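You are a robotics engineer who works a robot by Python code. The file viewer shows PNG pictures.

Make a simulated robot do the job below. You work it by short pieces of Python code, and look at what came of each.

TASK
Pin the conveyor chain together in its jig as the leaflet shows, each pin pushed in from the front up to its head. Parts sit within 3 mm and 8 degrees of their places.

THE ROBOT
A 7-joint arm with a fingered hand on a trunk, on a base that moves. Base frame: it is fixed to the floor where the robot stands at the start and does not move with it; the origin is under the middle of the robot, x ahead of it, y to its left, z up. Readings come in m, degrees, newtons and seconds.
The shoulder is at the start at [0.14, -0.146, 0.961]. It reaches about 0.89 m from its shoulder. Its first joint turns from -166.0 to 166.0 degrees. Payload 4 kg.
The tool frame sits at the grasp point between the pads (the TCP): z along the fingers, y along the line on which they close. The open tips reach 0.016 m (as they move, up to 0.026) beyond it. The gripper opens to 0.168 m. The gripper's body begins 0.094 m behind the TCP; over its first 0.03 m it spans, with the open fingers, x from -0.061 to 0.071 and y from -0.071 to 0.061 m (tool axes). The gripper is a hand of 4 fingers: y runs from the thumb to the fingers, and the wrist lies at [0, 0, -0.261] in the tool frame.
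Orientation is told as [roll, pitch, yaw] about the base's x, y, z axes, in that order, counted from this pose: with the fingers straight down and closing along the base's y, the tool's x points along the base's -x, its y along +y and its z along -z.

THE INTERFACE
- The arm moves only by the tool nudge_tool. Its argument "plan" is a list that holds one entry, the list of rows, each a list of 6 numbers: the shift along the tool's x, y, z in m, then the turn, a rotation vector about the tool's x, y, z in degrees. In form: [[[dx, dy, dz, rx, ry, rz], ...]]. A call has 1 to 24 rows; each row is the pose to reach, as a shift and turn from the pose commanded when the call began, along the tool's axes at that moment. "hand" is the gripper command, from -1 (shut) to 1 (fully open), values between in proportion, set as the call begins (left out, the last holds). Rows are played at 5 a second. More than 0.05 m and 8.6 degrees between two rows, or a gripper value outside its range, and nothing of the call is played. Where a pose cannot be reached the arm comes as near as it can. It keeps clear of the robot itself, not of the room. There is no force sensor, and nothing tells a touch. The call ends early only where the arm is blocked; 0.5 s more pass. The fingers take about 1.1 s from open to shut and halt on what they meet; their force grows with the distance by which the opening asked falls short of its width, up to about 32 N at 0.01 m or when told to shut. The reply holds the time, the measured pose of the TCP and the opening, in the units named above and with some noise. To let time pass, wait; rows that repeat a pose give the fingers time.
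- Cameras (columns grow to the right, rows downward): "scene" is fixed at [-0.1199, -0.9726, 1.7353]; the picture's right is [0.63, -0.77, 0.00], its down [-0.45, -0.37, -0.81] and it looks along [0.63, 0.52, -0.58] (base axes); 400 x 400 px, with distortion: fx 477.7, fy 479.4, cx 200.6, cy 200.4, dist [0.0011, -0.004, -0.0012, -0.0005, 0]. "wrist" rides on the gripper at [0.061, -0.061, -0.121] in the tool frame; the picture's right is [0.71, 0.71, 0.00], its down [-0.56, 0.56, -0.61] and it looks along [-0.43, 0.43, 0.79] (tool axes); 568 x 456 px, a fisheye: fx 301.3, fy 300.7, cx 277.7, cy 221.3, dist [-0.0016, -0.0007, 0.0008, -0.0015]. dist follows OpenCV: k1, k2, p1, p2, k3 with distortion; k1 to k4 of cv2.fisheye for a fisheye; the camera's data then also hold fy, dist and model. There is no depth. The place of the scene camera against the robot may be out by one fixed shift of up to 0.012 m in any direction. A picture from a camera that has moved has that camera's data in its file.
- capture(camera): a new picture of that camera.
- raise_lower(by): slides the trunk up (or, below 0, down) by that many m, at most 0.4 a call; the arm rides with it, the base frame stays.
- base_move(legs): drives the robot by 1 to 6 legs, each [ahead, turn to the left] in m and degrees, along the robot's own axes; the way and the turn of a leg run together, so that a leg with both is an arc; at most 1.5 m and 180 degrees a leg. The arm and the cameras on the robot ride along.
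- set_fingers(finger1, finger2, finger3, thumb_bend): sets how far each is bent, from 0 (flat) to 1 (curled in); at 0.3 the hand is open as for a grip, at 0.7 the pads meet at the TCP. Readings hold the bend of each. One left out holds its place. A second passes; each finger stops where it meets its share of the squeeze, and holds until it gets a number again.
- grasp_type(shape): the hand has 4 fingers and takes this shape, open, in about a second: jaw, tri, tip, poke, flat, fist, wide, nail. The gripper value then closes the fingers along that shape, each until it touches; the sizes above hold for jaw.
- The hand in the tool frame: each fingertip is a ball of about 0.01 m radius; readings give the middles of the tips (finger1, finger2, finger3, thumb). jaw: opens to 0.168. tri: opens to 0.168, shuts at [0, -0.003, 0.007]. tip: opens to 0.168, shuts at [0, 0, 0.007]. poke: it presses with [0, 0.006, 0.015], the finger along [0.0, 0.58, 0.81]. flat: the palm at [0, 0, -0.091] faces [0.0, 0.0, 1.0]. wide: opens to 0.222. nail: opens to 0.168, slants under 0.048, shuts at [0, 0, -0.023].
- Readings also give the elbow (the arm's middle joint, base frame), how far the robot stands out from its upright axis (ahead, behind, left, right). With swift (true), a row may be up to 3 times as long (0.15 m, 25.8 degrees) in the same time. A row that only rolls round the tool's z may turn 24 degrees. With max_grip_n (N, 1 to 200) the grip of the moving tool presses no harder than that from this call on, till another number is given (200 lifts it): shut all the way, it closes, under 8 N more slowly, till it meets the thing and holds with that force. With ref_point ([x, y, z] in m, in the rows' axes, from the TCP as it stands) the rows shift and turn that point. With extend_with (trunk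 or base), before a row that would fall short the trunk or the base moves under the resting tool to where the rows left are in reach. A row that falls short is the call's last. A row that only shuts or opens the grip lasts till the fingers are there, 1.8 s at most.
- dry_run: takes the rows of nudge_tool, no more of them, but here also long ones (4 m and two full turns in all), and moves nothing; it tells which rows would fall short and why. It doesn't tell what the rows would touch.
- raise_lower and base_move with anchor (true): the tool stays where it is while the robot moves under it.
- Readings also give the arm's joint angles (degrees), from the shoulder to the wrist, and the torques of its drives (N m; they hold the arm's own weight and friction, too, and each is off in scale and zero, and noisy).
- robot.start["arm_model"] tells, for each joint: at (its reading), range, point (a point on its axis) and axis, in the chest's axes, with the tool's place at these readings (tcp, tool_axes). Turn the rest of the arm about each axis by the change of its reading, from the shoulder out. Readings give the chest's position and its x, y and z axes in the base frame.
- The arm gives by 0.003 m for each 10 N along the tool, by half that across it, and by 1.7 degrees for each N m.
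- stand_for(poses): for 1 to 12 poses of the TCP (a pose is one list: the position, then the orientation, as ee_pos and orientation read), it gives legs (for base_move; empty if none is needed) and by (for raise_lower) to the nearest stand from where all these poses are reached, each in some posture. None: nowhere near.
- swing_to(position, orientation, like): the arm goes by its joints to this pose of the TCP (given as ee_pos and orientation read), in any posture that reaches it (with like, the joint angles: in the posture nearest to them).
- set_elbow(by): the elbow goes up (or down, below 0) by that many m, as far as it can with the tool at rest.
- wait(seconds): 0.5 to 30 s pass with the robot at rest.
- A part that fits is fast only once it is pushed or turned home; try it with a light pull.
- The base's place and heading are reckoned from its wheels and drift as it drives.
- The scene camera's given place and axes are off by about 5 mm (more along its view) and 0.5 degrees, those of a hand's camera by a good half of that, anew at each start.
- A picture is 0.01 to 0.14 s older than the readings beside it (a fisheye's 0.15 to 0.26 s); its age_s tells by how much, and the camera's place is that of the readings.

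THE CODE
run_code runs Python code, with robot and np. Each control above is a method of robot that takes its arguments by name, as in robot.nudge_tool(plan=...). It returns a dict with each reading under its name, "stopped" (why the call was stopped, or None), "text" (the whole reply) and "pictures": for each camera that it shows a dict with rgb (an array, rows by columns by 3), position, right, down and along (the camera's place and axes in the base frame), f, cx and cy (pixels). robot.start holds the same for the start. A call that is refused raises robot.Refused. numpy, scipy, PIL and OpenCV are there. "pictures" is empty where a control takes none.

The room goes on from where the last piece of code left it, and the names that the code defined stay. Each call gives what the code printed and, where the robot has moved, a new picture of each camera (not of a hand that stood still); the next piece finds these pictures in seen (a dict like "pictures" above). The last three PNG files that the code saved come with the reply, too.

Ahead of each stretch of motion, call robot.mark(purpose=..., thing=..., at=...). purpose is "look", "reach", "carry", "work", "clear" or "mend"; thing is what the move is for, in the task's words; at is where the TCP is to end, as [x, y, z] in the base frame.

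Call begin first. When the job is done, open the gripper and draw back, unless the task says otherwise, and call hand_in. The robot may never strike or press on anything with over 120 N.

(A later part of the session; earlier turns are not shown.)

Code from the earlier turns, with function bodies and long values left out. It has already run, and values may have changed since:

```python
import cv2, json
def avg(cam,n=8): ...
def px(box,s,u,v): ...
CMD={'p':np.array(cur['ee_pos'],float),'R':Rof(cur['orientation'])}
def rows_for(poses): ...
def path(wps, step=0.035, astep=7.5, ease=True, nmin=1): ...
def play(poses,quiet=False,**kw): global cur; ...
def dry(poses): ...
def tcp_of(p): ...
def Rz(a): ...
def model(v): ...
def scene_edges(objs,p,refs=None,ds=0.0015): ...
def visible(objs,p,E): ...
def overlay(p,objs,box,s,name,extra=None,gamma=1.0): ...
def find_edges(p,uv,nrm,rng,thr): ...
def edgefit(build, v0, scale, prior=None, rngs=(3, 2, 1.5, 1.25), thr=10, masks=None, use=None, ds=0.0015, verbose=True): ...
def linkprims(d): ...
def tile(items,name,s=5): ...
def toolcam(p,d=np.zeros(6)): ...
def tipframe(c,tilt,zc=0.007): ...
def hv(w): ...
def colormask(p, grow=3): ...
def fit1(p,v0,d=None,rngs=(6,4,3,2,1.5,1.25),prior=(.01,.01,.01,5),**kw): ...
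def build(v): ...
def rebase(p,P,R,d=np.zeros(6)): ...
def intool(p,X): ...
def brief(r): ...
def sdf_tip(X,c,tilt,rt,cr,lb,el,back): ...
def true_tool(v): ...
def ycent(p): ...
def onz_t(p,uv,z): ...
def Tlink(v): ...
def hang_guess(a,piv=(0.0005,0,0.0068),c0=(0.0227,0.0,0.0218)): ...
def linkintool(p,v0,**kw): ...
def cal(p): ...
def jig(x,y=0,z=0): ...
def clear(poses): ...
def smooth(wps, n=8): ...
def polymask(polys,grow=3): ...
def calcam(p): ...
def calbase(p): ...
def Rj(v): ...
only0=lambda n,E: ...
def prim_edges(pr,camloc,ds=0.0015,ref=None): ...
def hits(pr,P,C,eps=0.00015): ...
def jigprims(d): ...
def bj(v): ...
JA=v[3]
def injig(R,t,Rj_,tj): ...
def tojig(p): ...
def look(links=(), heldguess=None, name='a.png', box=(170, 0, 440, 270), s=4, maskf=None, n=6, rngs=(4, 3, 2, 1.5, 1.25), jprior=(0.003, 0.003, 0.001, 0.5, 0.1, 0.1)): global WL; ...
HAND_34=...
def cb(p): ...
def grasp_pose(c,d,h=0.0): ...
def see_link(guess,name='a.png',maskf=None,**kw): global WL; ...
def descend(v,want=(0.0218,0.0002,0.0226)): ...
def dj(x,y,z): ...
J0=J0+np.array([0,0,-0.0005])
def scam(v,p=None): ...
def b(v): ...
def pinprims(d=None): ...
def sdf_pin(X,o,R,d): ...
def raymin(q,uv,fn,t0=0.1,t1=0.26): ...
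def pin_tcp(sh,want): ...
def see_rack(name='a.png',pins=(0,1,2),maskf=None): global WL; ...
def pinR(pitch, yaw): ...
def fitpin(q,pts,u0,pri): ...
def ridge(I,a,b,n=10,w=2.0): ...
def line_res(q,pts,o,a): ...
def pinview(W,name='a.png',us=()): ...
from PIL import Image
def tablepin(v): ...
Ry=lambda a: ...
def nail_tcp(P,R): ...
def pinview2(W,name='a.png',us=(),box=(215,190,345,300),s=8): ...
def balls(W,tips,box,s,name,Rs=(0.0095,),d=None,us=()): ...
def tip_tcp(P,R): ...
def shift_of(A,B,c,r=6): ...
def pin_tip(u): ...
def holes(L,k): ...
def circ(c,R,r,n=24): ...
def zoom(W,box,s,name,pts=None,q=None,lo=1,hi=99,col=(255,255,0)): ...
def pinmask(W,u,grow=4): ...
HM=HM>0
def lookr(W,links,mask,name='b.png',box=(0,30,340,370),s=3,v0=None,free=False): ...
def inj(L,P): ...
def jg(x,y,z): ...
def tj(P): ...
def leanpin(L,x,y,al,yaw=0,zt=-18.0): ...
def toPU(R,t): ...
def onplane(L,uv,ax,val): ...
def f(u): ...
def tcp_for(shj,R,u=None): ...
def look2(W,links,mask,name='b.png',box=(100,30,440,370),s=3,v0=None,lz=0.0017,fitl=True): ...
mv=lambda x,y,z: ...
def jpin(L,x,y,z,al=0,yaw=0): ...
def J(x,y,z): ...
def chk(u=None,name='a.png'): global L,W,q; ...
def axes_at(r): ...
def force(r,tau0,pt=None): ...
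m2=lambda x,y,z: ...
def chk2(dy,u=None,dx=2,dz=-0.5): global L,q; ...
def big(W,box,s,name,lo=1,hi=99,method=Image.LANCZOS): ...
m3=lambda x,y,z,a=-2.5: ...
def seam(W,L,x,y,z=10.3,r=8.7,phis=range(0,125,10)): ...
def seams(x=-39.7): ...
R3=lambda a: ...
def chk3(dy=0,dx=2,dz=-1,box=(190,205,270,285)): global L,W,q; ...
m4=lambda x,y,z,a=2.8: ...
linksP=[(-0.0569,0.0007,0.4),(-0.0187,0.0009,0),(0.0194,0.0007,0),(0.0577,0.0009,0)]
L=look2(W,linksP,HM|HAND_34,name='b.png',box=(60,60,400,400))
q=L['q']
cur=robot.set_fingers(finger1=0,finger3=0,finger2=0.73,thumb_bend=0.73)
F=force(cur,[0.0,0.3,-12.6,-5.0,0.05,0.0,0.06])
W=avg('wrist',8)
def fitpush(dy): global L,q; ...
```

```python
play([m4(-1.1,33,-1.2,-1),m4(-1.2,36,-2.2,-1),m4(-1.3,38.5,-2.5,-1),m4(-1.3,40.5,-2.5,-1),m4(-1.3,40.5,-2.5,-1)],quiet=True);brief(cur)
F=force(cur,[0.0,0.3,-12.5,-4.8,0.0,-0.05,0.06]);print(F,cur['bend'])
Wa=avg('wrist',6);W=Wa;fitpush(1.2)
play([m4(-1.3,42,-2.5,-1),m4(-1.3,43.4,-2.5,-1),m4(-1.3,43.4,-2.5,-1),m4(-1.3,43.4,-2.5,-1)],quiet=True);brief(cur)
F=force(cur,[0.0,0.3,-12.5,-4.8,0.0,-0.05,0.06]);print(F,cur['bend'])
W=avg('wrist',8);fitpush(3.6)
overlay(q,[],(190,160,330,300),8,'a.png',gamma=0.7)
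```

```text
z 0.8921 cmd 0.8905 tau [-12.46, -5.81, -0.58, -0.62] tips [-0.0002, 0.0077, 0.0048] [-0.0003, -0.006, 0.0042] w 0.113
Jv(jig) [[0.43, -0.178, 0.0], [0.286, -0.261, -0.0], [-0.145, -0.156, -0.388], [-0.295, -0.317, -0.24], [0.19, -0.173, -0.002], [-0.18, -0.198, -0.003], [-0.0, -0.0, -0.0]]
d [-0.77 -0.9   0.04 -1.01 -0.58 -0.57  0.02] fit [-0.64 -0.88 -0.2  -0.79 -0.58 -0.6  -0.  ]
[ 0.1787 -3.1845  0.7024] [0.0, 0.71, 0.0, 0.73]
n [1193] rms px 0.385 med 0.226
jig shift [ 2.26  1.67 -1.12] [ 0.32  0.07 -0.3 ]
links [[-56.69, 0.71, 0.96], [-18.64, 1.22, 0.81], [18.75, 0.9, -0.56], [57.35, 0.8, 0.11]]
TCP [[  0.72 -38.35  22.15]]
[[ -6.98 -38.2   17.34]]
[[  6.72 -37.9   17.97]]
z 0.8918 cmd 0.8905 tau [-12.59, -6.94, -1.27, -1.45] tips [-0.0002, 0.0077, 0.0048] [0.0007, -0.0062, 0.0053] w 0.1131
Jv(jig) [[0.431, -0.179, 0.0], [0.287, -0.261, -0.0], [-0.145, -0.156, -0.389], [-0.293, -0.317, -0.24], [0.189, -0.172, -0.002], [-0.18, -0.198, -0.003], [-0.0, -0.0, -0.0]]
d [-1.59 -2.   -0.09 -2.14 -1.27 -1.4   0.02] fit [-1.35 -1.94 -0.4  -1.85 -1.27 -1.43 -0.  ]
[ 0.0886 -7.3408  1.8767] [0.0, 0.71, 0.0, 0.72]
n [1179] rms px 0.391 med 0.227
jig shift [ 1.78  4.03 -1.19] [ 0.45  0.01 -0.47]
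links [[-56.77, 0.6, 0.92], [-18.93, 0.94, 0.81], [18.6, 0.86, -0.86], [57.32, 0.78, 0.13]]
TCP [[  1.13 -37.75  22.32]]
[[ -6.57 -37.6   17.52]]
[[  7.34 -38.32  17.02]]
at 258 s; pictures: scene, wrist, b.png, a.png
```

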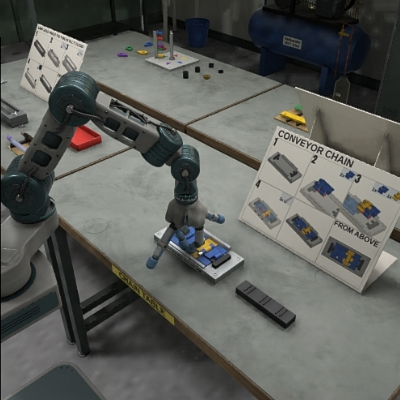

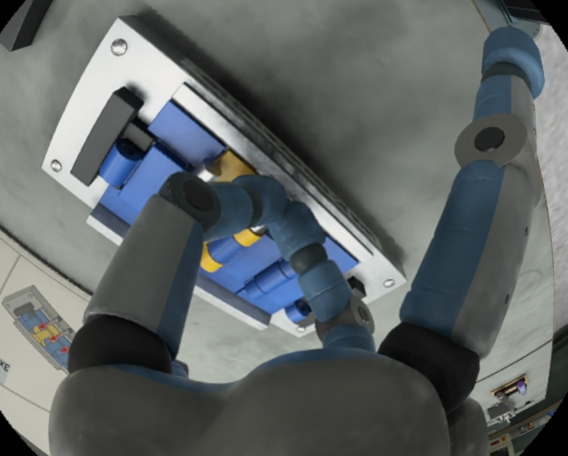

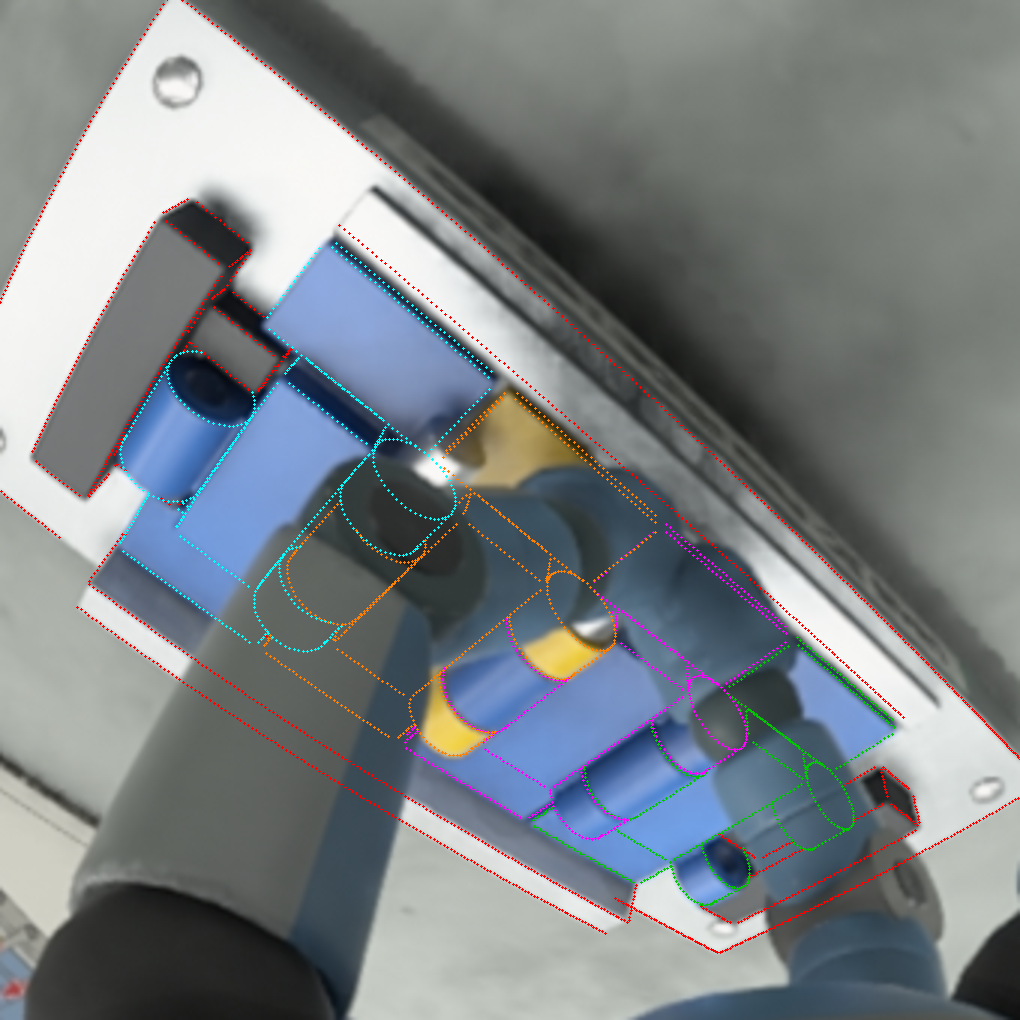

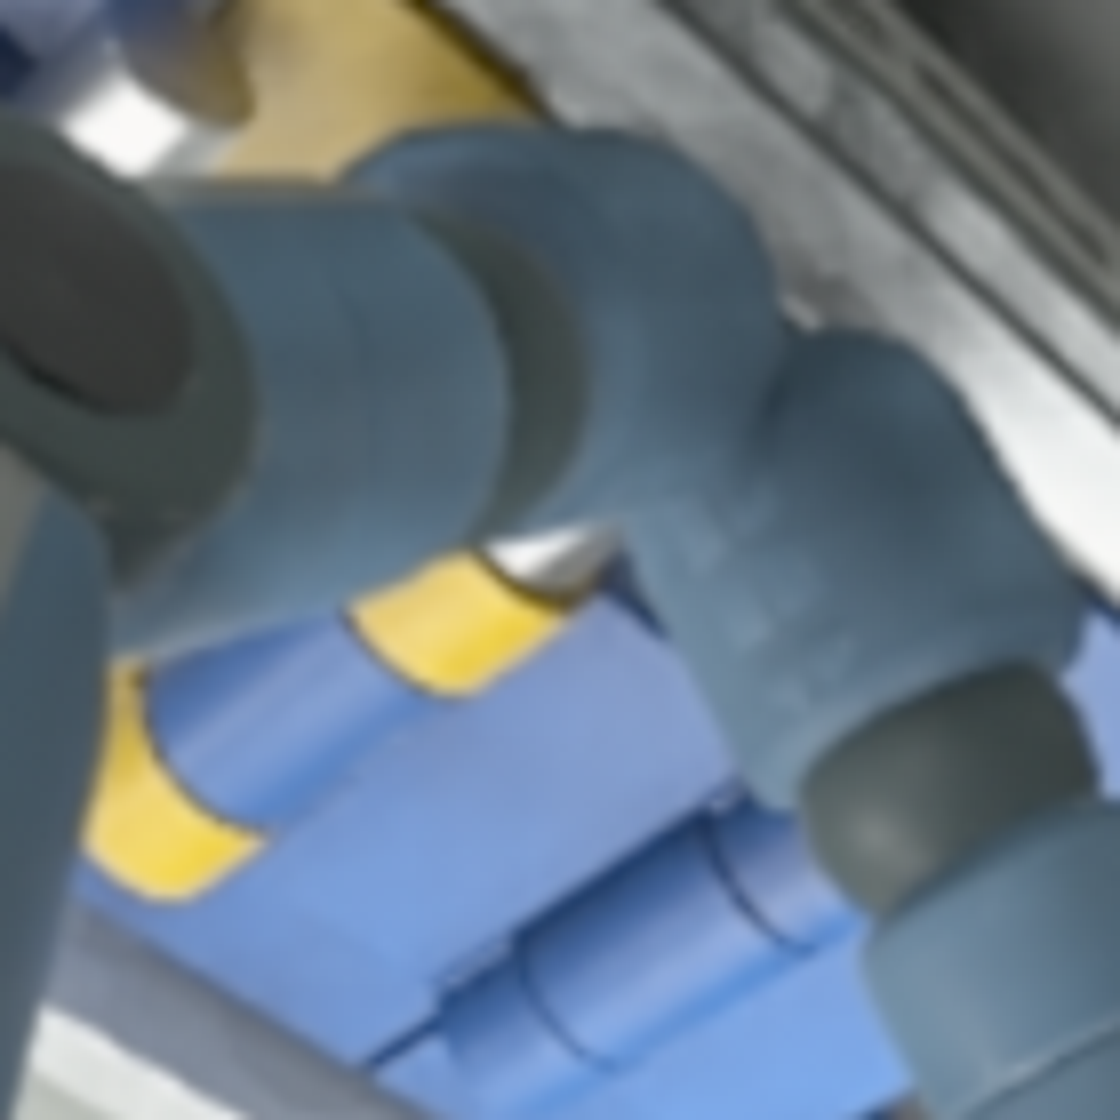

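```python
Wb=W;Lb=L
play([m4(-1.3,45.3,-2.6,-1),m4(-1.3,47.3,-2.8,-1),m4(-1.3,47.3,-2.8,-1),m4(-1.3,47.3,-2.8,-1)],quiet=True);brief(cur)
F=force(cur,[0.0,0.3,-12.5,-4.8,0.0,-0.05,0.06]);print(F,cur['bend'])
W=avg('wrist',8)
L=look2(W,linksP,HM,name='b.png',box=(60,20,400,360),v0=np.r_[J0+dj(1.8,7.4,-1.2),JA+0.55,0.,-0.8]);q=L['q'];print('TCP',inj(L,CMD['p']).round(2))
overlay(q,[],(190,160,330,300),8,'a.png',gamma=0.7)
```

```text
z 0.8911 cmd 0.8902 tau [-13.73, -9.23, -2.37, -2.94] tips [-0.0003, 0.008, 0.0036] [-0.0001, -0.005, 0.0043] w 0.113
Jv(jig) [[0.432, -0.178, 0.0], [0.288, -0.26, -0.0], [-0.145, -0.157, -0.389], [-0.292, -0.318, -0.239], [0.189, -0.171, -0.002], [-0.18, -0.199, -0.001], [0.0, -0.0, -0.0]]
d [-2.67 -3.74 -1.23 -4.43 -2.37 -2.89  0.03] fit [-2.39 -3.63 -1.5  -4.18 -2.37 -2.92 -0.  ]
[ -0.3786 -14.3606   2.0948] [0.0, 0.71, 0.0, 0.73]
n [1203] rms px 0.382 med 0.232
jig shift [ 2.75  7.46 -0.75] [ 0.61 -0.16 -0.7 ]
links [[-57.2, 0.67, 0.71], [-19.5, 0.6, 0.0], [18.36, 0.72, -1.27], [56.95, 0.6, -0.39]]
TCP [[  0.12 -37.18  21.74]]
at 260 s; pictures: scene, wrist, b.png, a.png
```

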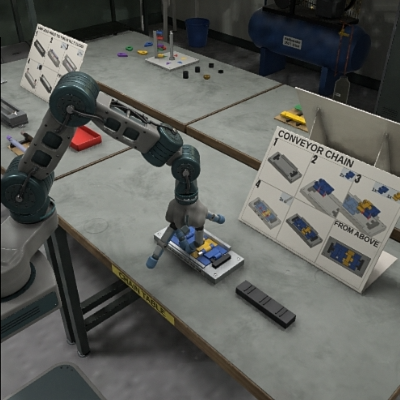

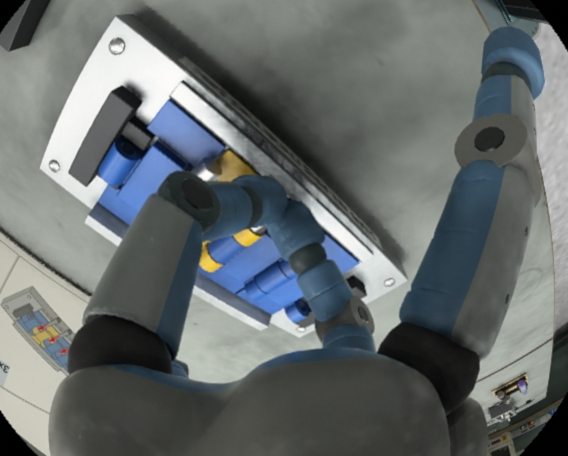

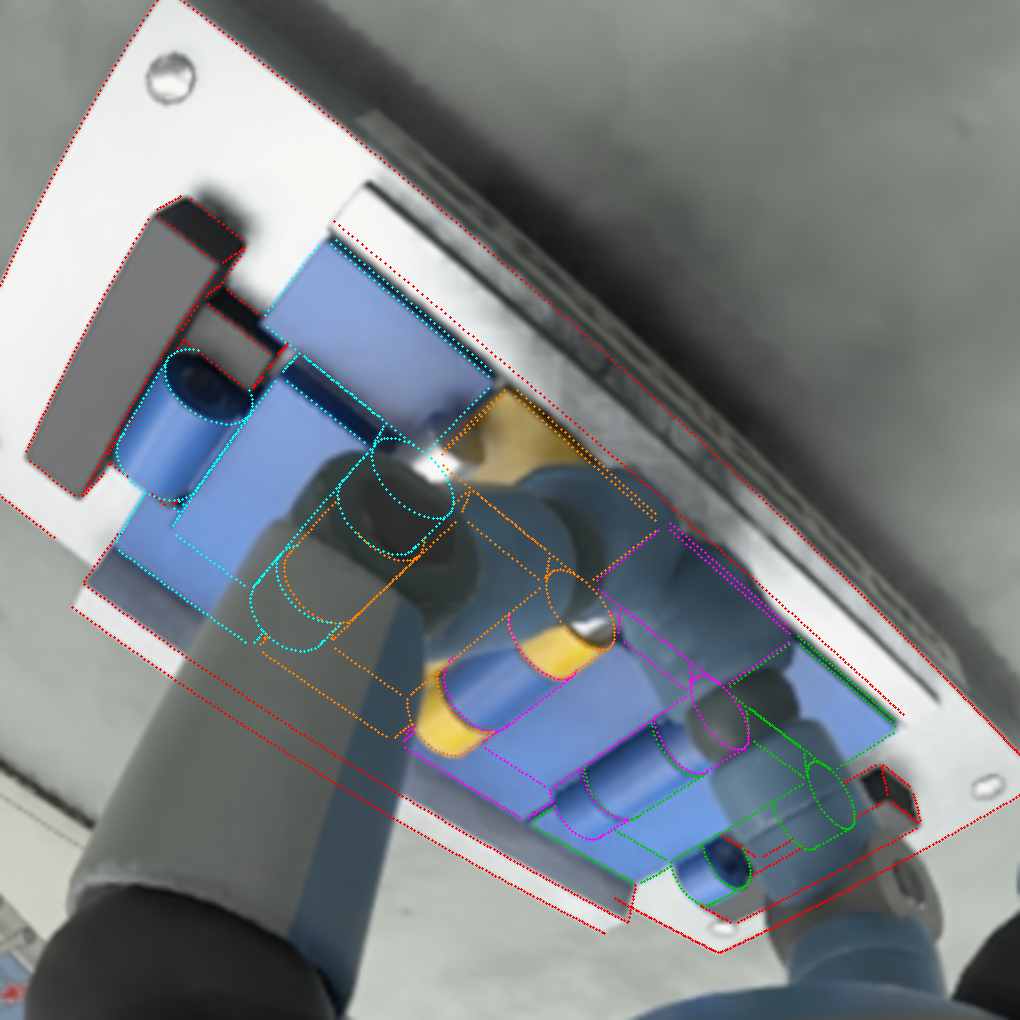

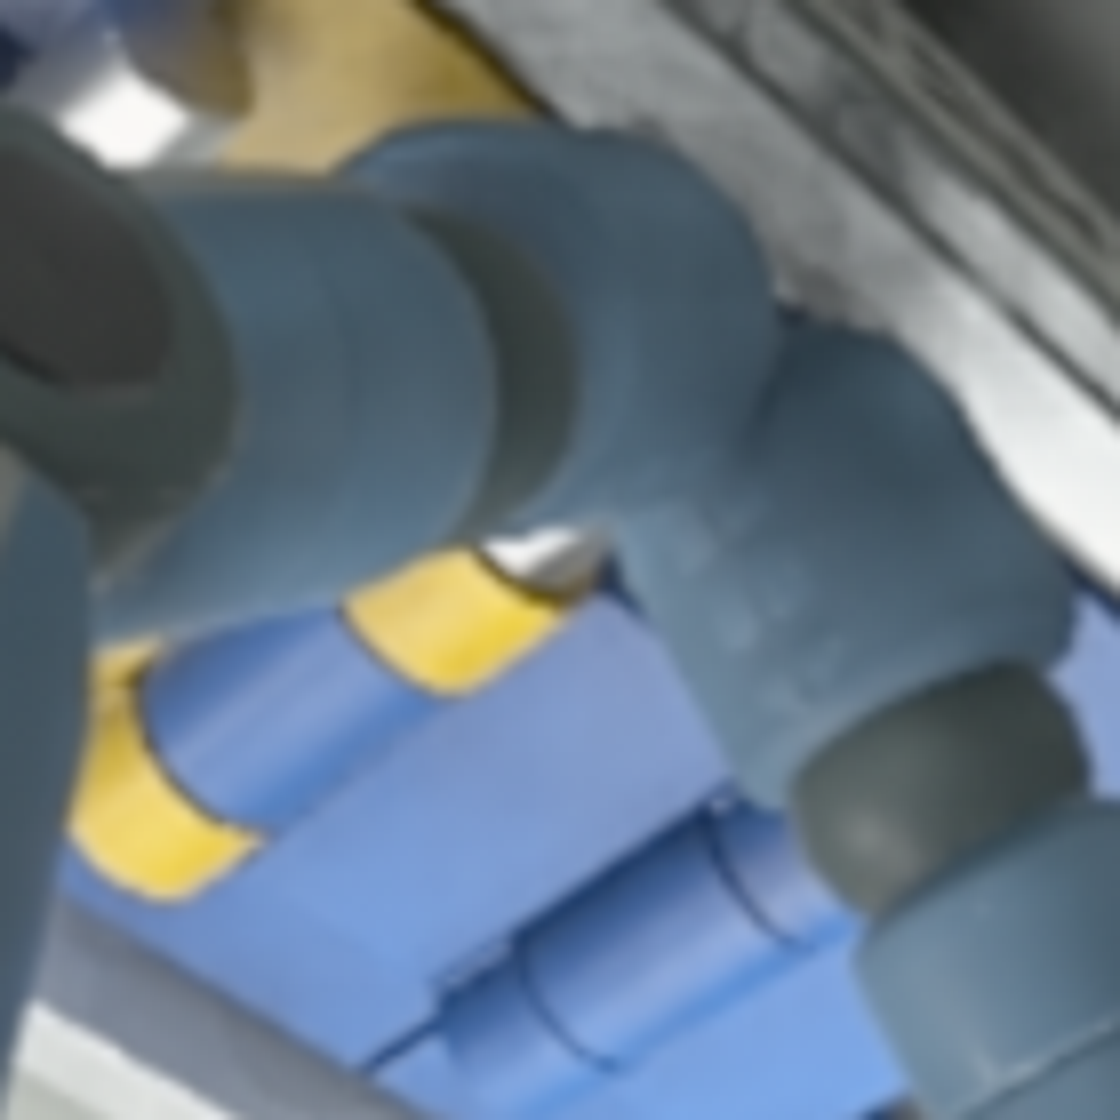

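```python
c=tj(CMD['p']);print(c)
RF=R3(-1)
fin=jg(0,-100,125)
a=[m4(-1.3,43,-2.4,-1),m4(-1.3,38,-1.5,-1),m4(-1.3,33,4,-1),m4(-1.3,27,17,-1),m4(-1.3,19,36,-1)]
c0=dict(CMD);CMD['p'],CMD['R']=a[-1][0].copy(),a[-1][1]
b=path([(fin,RF)],step=0.02);b+=[b[-1]]*2
CMD.update(c0)
for p,R in a+b: print(tj(p).round(1))
dry(a+b);print(clear(a+b))
robot.mark(purpose='clear',thing='conveyor chain',at=[float(x) for x in fin])
play(a,quiet=True);play(b,hand=1.0);brief(cur)
W=avg('wrist',16);S=avg('scene',12)
Image.fromarray(np.clip(W['rgb'],0,255).astype(np.uint8)).resize((1136,912),Image.BICUBIC).save('a.png')
Image.fromarray(np.clip(S['rgb'],0,255).astype(np.uint8)).resize((1200,1200),Image.BICUBIC).save('c.png')
```

```text
[  1.1345 -29.3844  21.4163]
[  1.1 -33.7  21.8]
[  1.1 -38.7  22.7]
[  1.1 -43.7  28.2]
[  1.2 -49.6  41.3]
[  1.2 -57.6  60.3]
[  1.  -62.9  68.4]
[  0.7 -73.5  84.5]
[  0.4 -84.1 100.7]
[  0.1 -94.7 116.9]
[  -0. -100.  125.]
[  -0. -100.  125.]
[  -0. -100.  125.]
every row is in reach
fingertips at the last pose, as now bent (base frame): [[0.429, -0.307, 1.008], [0.555, -0.313, 0.99], [0.681, -0.334, 1.014], [0.554, -0.326, 0.99]]
0.091
{'stopped': None, 'clock': 266.6, 'ee_pos': [0.5536, -0.3203, 0.9957], 'orientation': [-0.1, -1.1, -6.1], 'grip_width': 0.1678, 'bend': [0.04, 0.3, 0.04, 0.3], 'fingertips': [[0.1241, -0.0004, -0.0125], [0.0005, 0.094, 0.0064], [-0.1249, 0.0002, -0.0122], [-0.0005, -0.0934, 0.0068]], 'joint angles': [-28.9, 79.2, 6.8, 110.6, -1.5, 62.0, -140.0], 'joint torques': [0.16, 0.27, -9.09, -5.72, 0.17, 0.04, 0.07], 'robot x, y, heading': [0.1517, -0.0901, -7.2], 'chest position': [0.1528, -0.0905, 1.0987], 'trunk travel left (down, up)': [-0.584, 0.006]}
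cmd [ 0.5528 -0.3224  0.9938] [ 0.   -1.   -6.15] err mm [0.8 2.1 1.9]
z 0.9957 cmd 0.9938 tau [-9.09, -5.72, 0.17, 0.04] tips [0.0005, 0.094, 0.0064] [-0.0005, -0.0934, 0.0068] w 0.1678
at 267 s; pictures: scene, wrist, a.png, c.png
```

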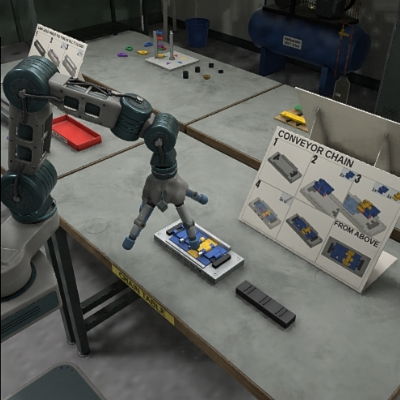

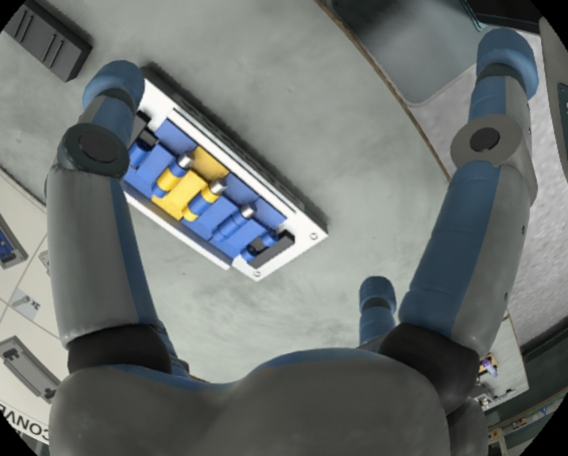

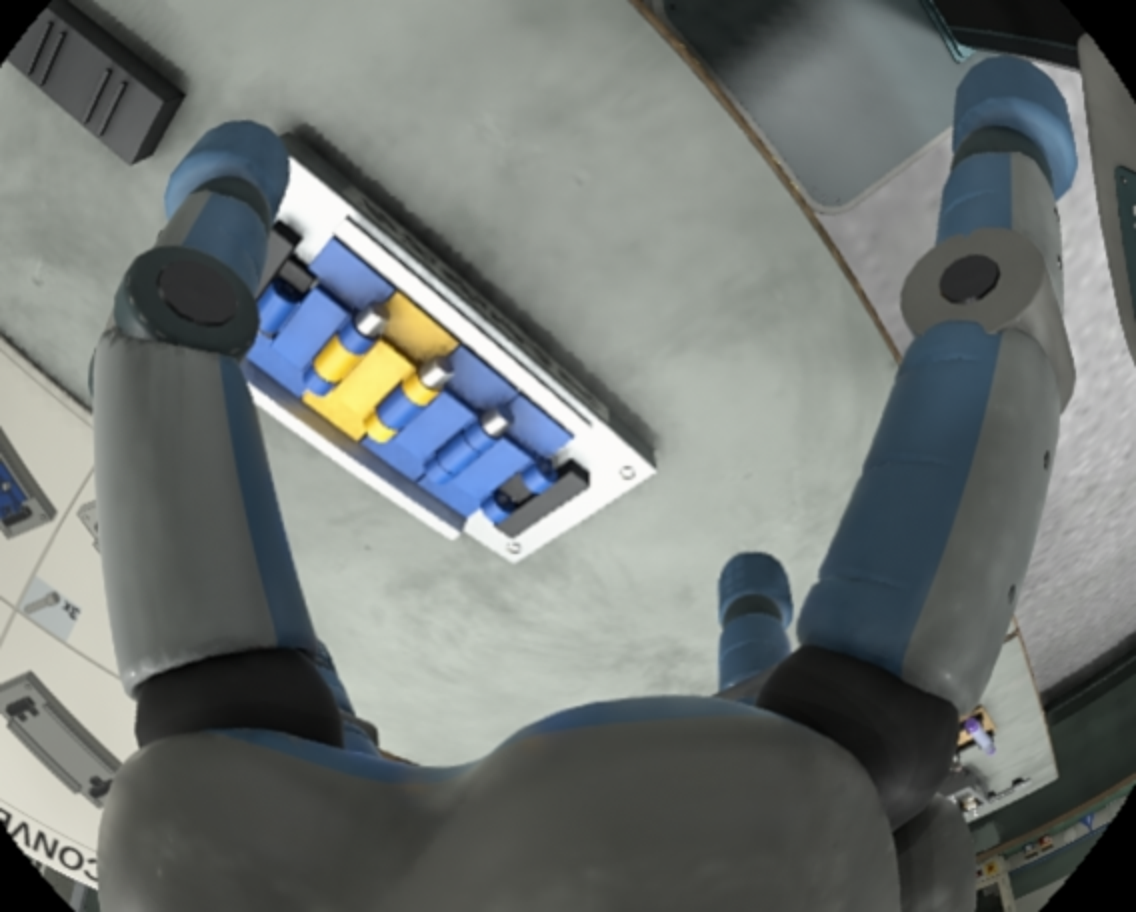

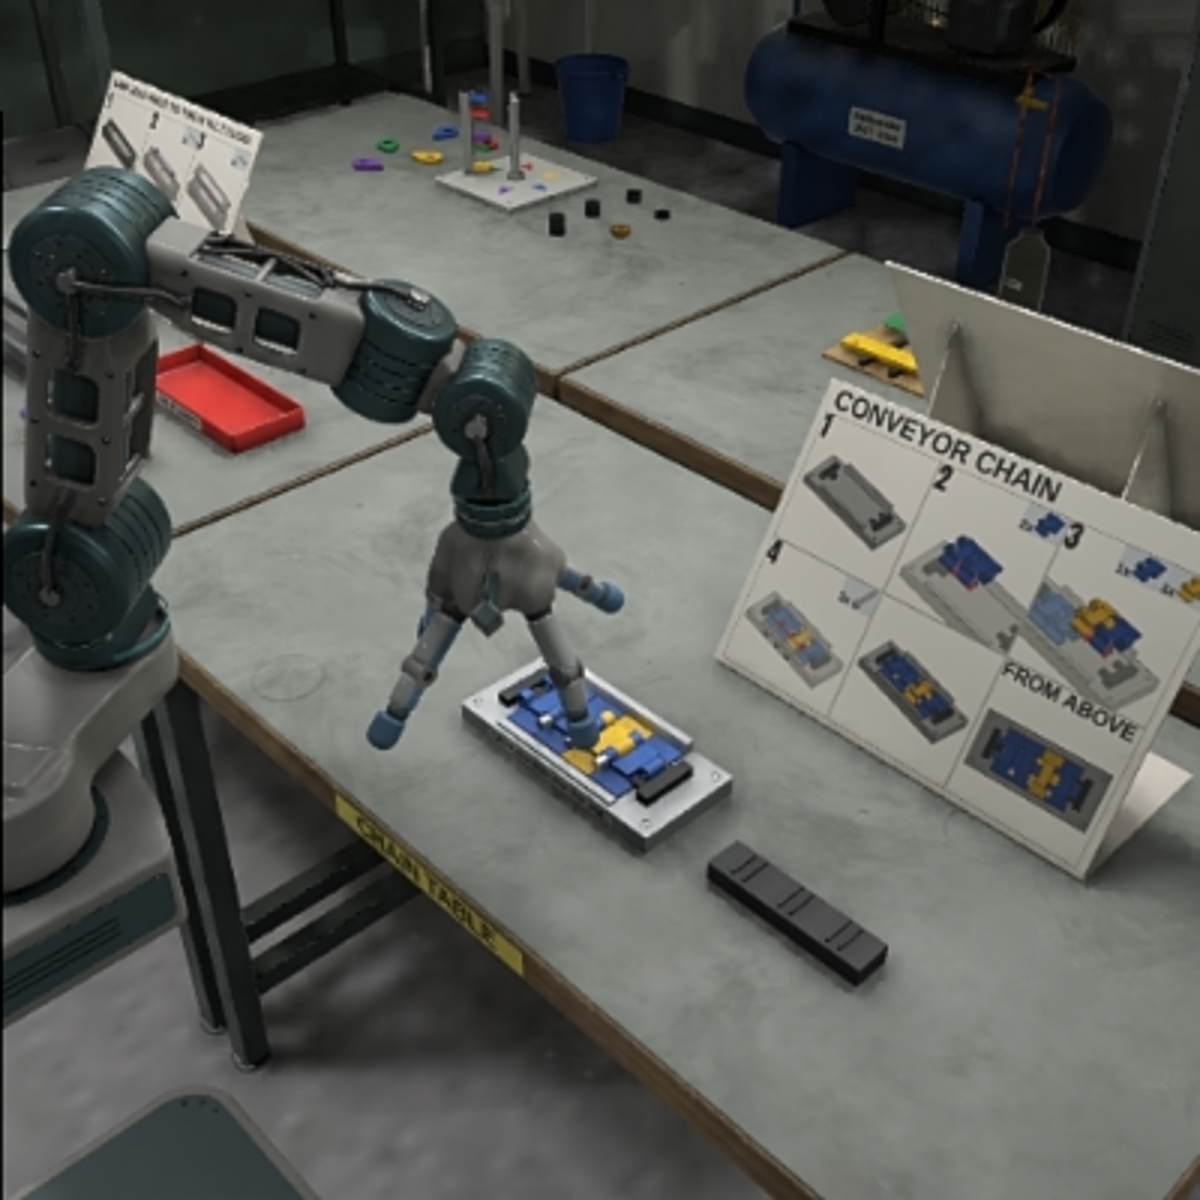

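```python
m=np.zeros((456,568),np.uint8);cv2.fillPoly(m,[np.array([(80,55),(148,55),(148,110),(132,150),(126,185),(165,330),(40,330),(40,150)],np.int32)],1)
linksP=[(-0.0571,0.0007,0.3),(-0.019,0.0007,0),(0.0188,0.0007,0),(0.057,0.0007,0)]
L=look2(W,linksP,m>0,name='b.png',box=(110,90,330,290),s=5);q=L['q']
objs=[]
for k in(2,3,4):
    h=inj(L,holes(L,k)[0])[0];print(k,h.round(1));objs.append(jpin(L,h[0]-0.4,h[1],10.4))
pts=np.concatenate([np.r_[circ(o[1],o[0],0.006,16),circ(o[1]-o[0][:,1]*0.0113,o[0],0.006,16)] for o in objs])
zoom(W,(160,140,270,235),10,'a.png',pts,q,col=(255,0,0))
zoom(W,(160,140,270,235),10,'c.png')
```

```text
n [1939] rms px 0.412 med 0.247
jig shift [ 2.55 -0.6   0.01] [ 0.14  0.08 -0.21]
links [[-57.28, 0.48, 0.28], [-19.27, 0.8, 1.0], [18.69, 0.78, -0.46], [56.96, 0.61, -0.34]]
2 [-37.5 -20.5  10.2]
3 [ -0.1 -20.   10.2]
4 [ 38.2 -20.2  10.2]
at 267 s; pictures: b.png, a.png, c.png
```

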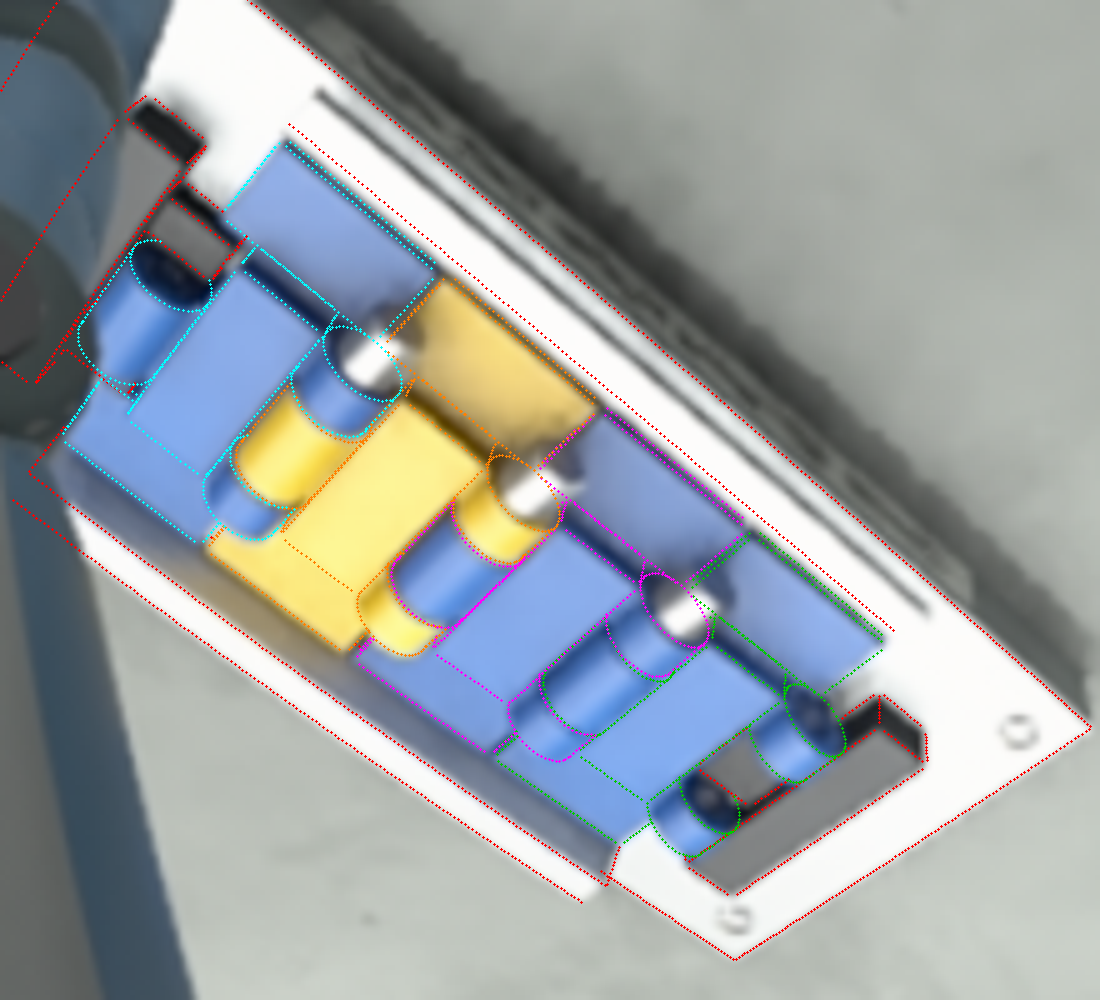

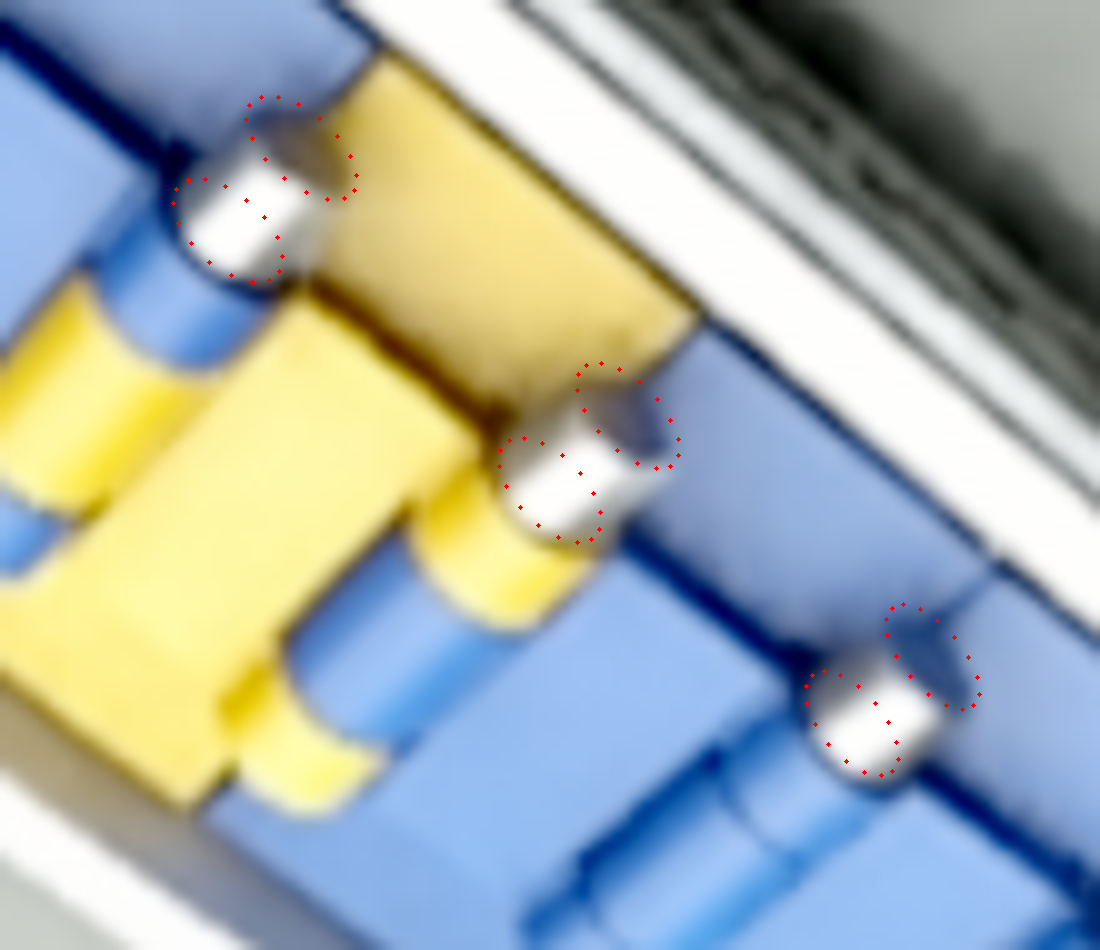

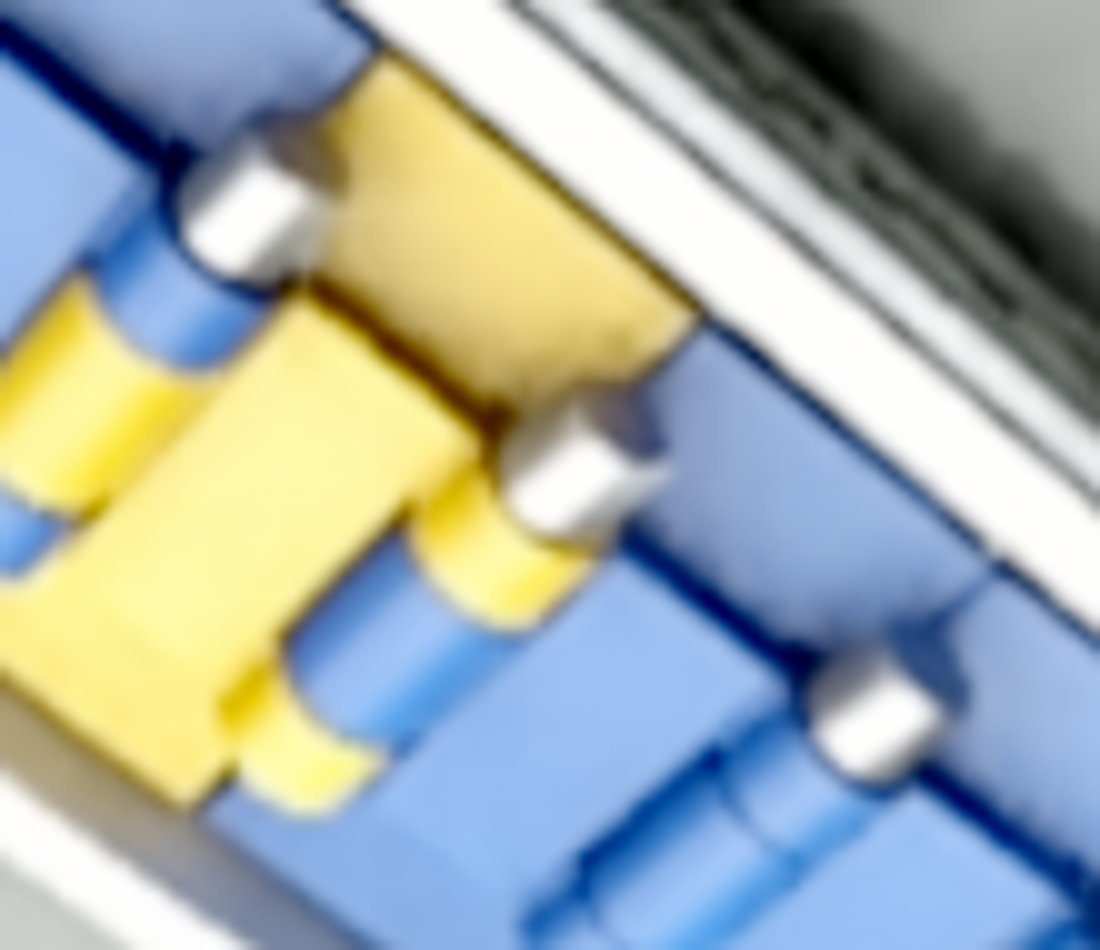

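Request:
hand_in()

```text
Handed in.
```

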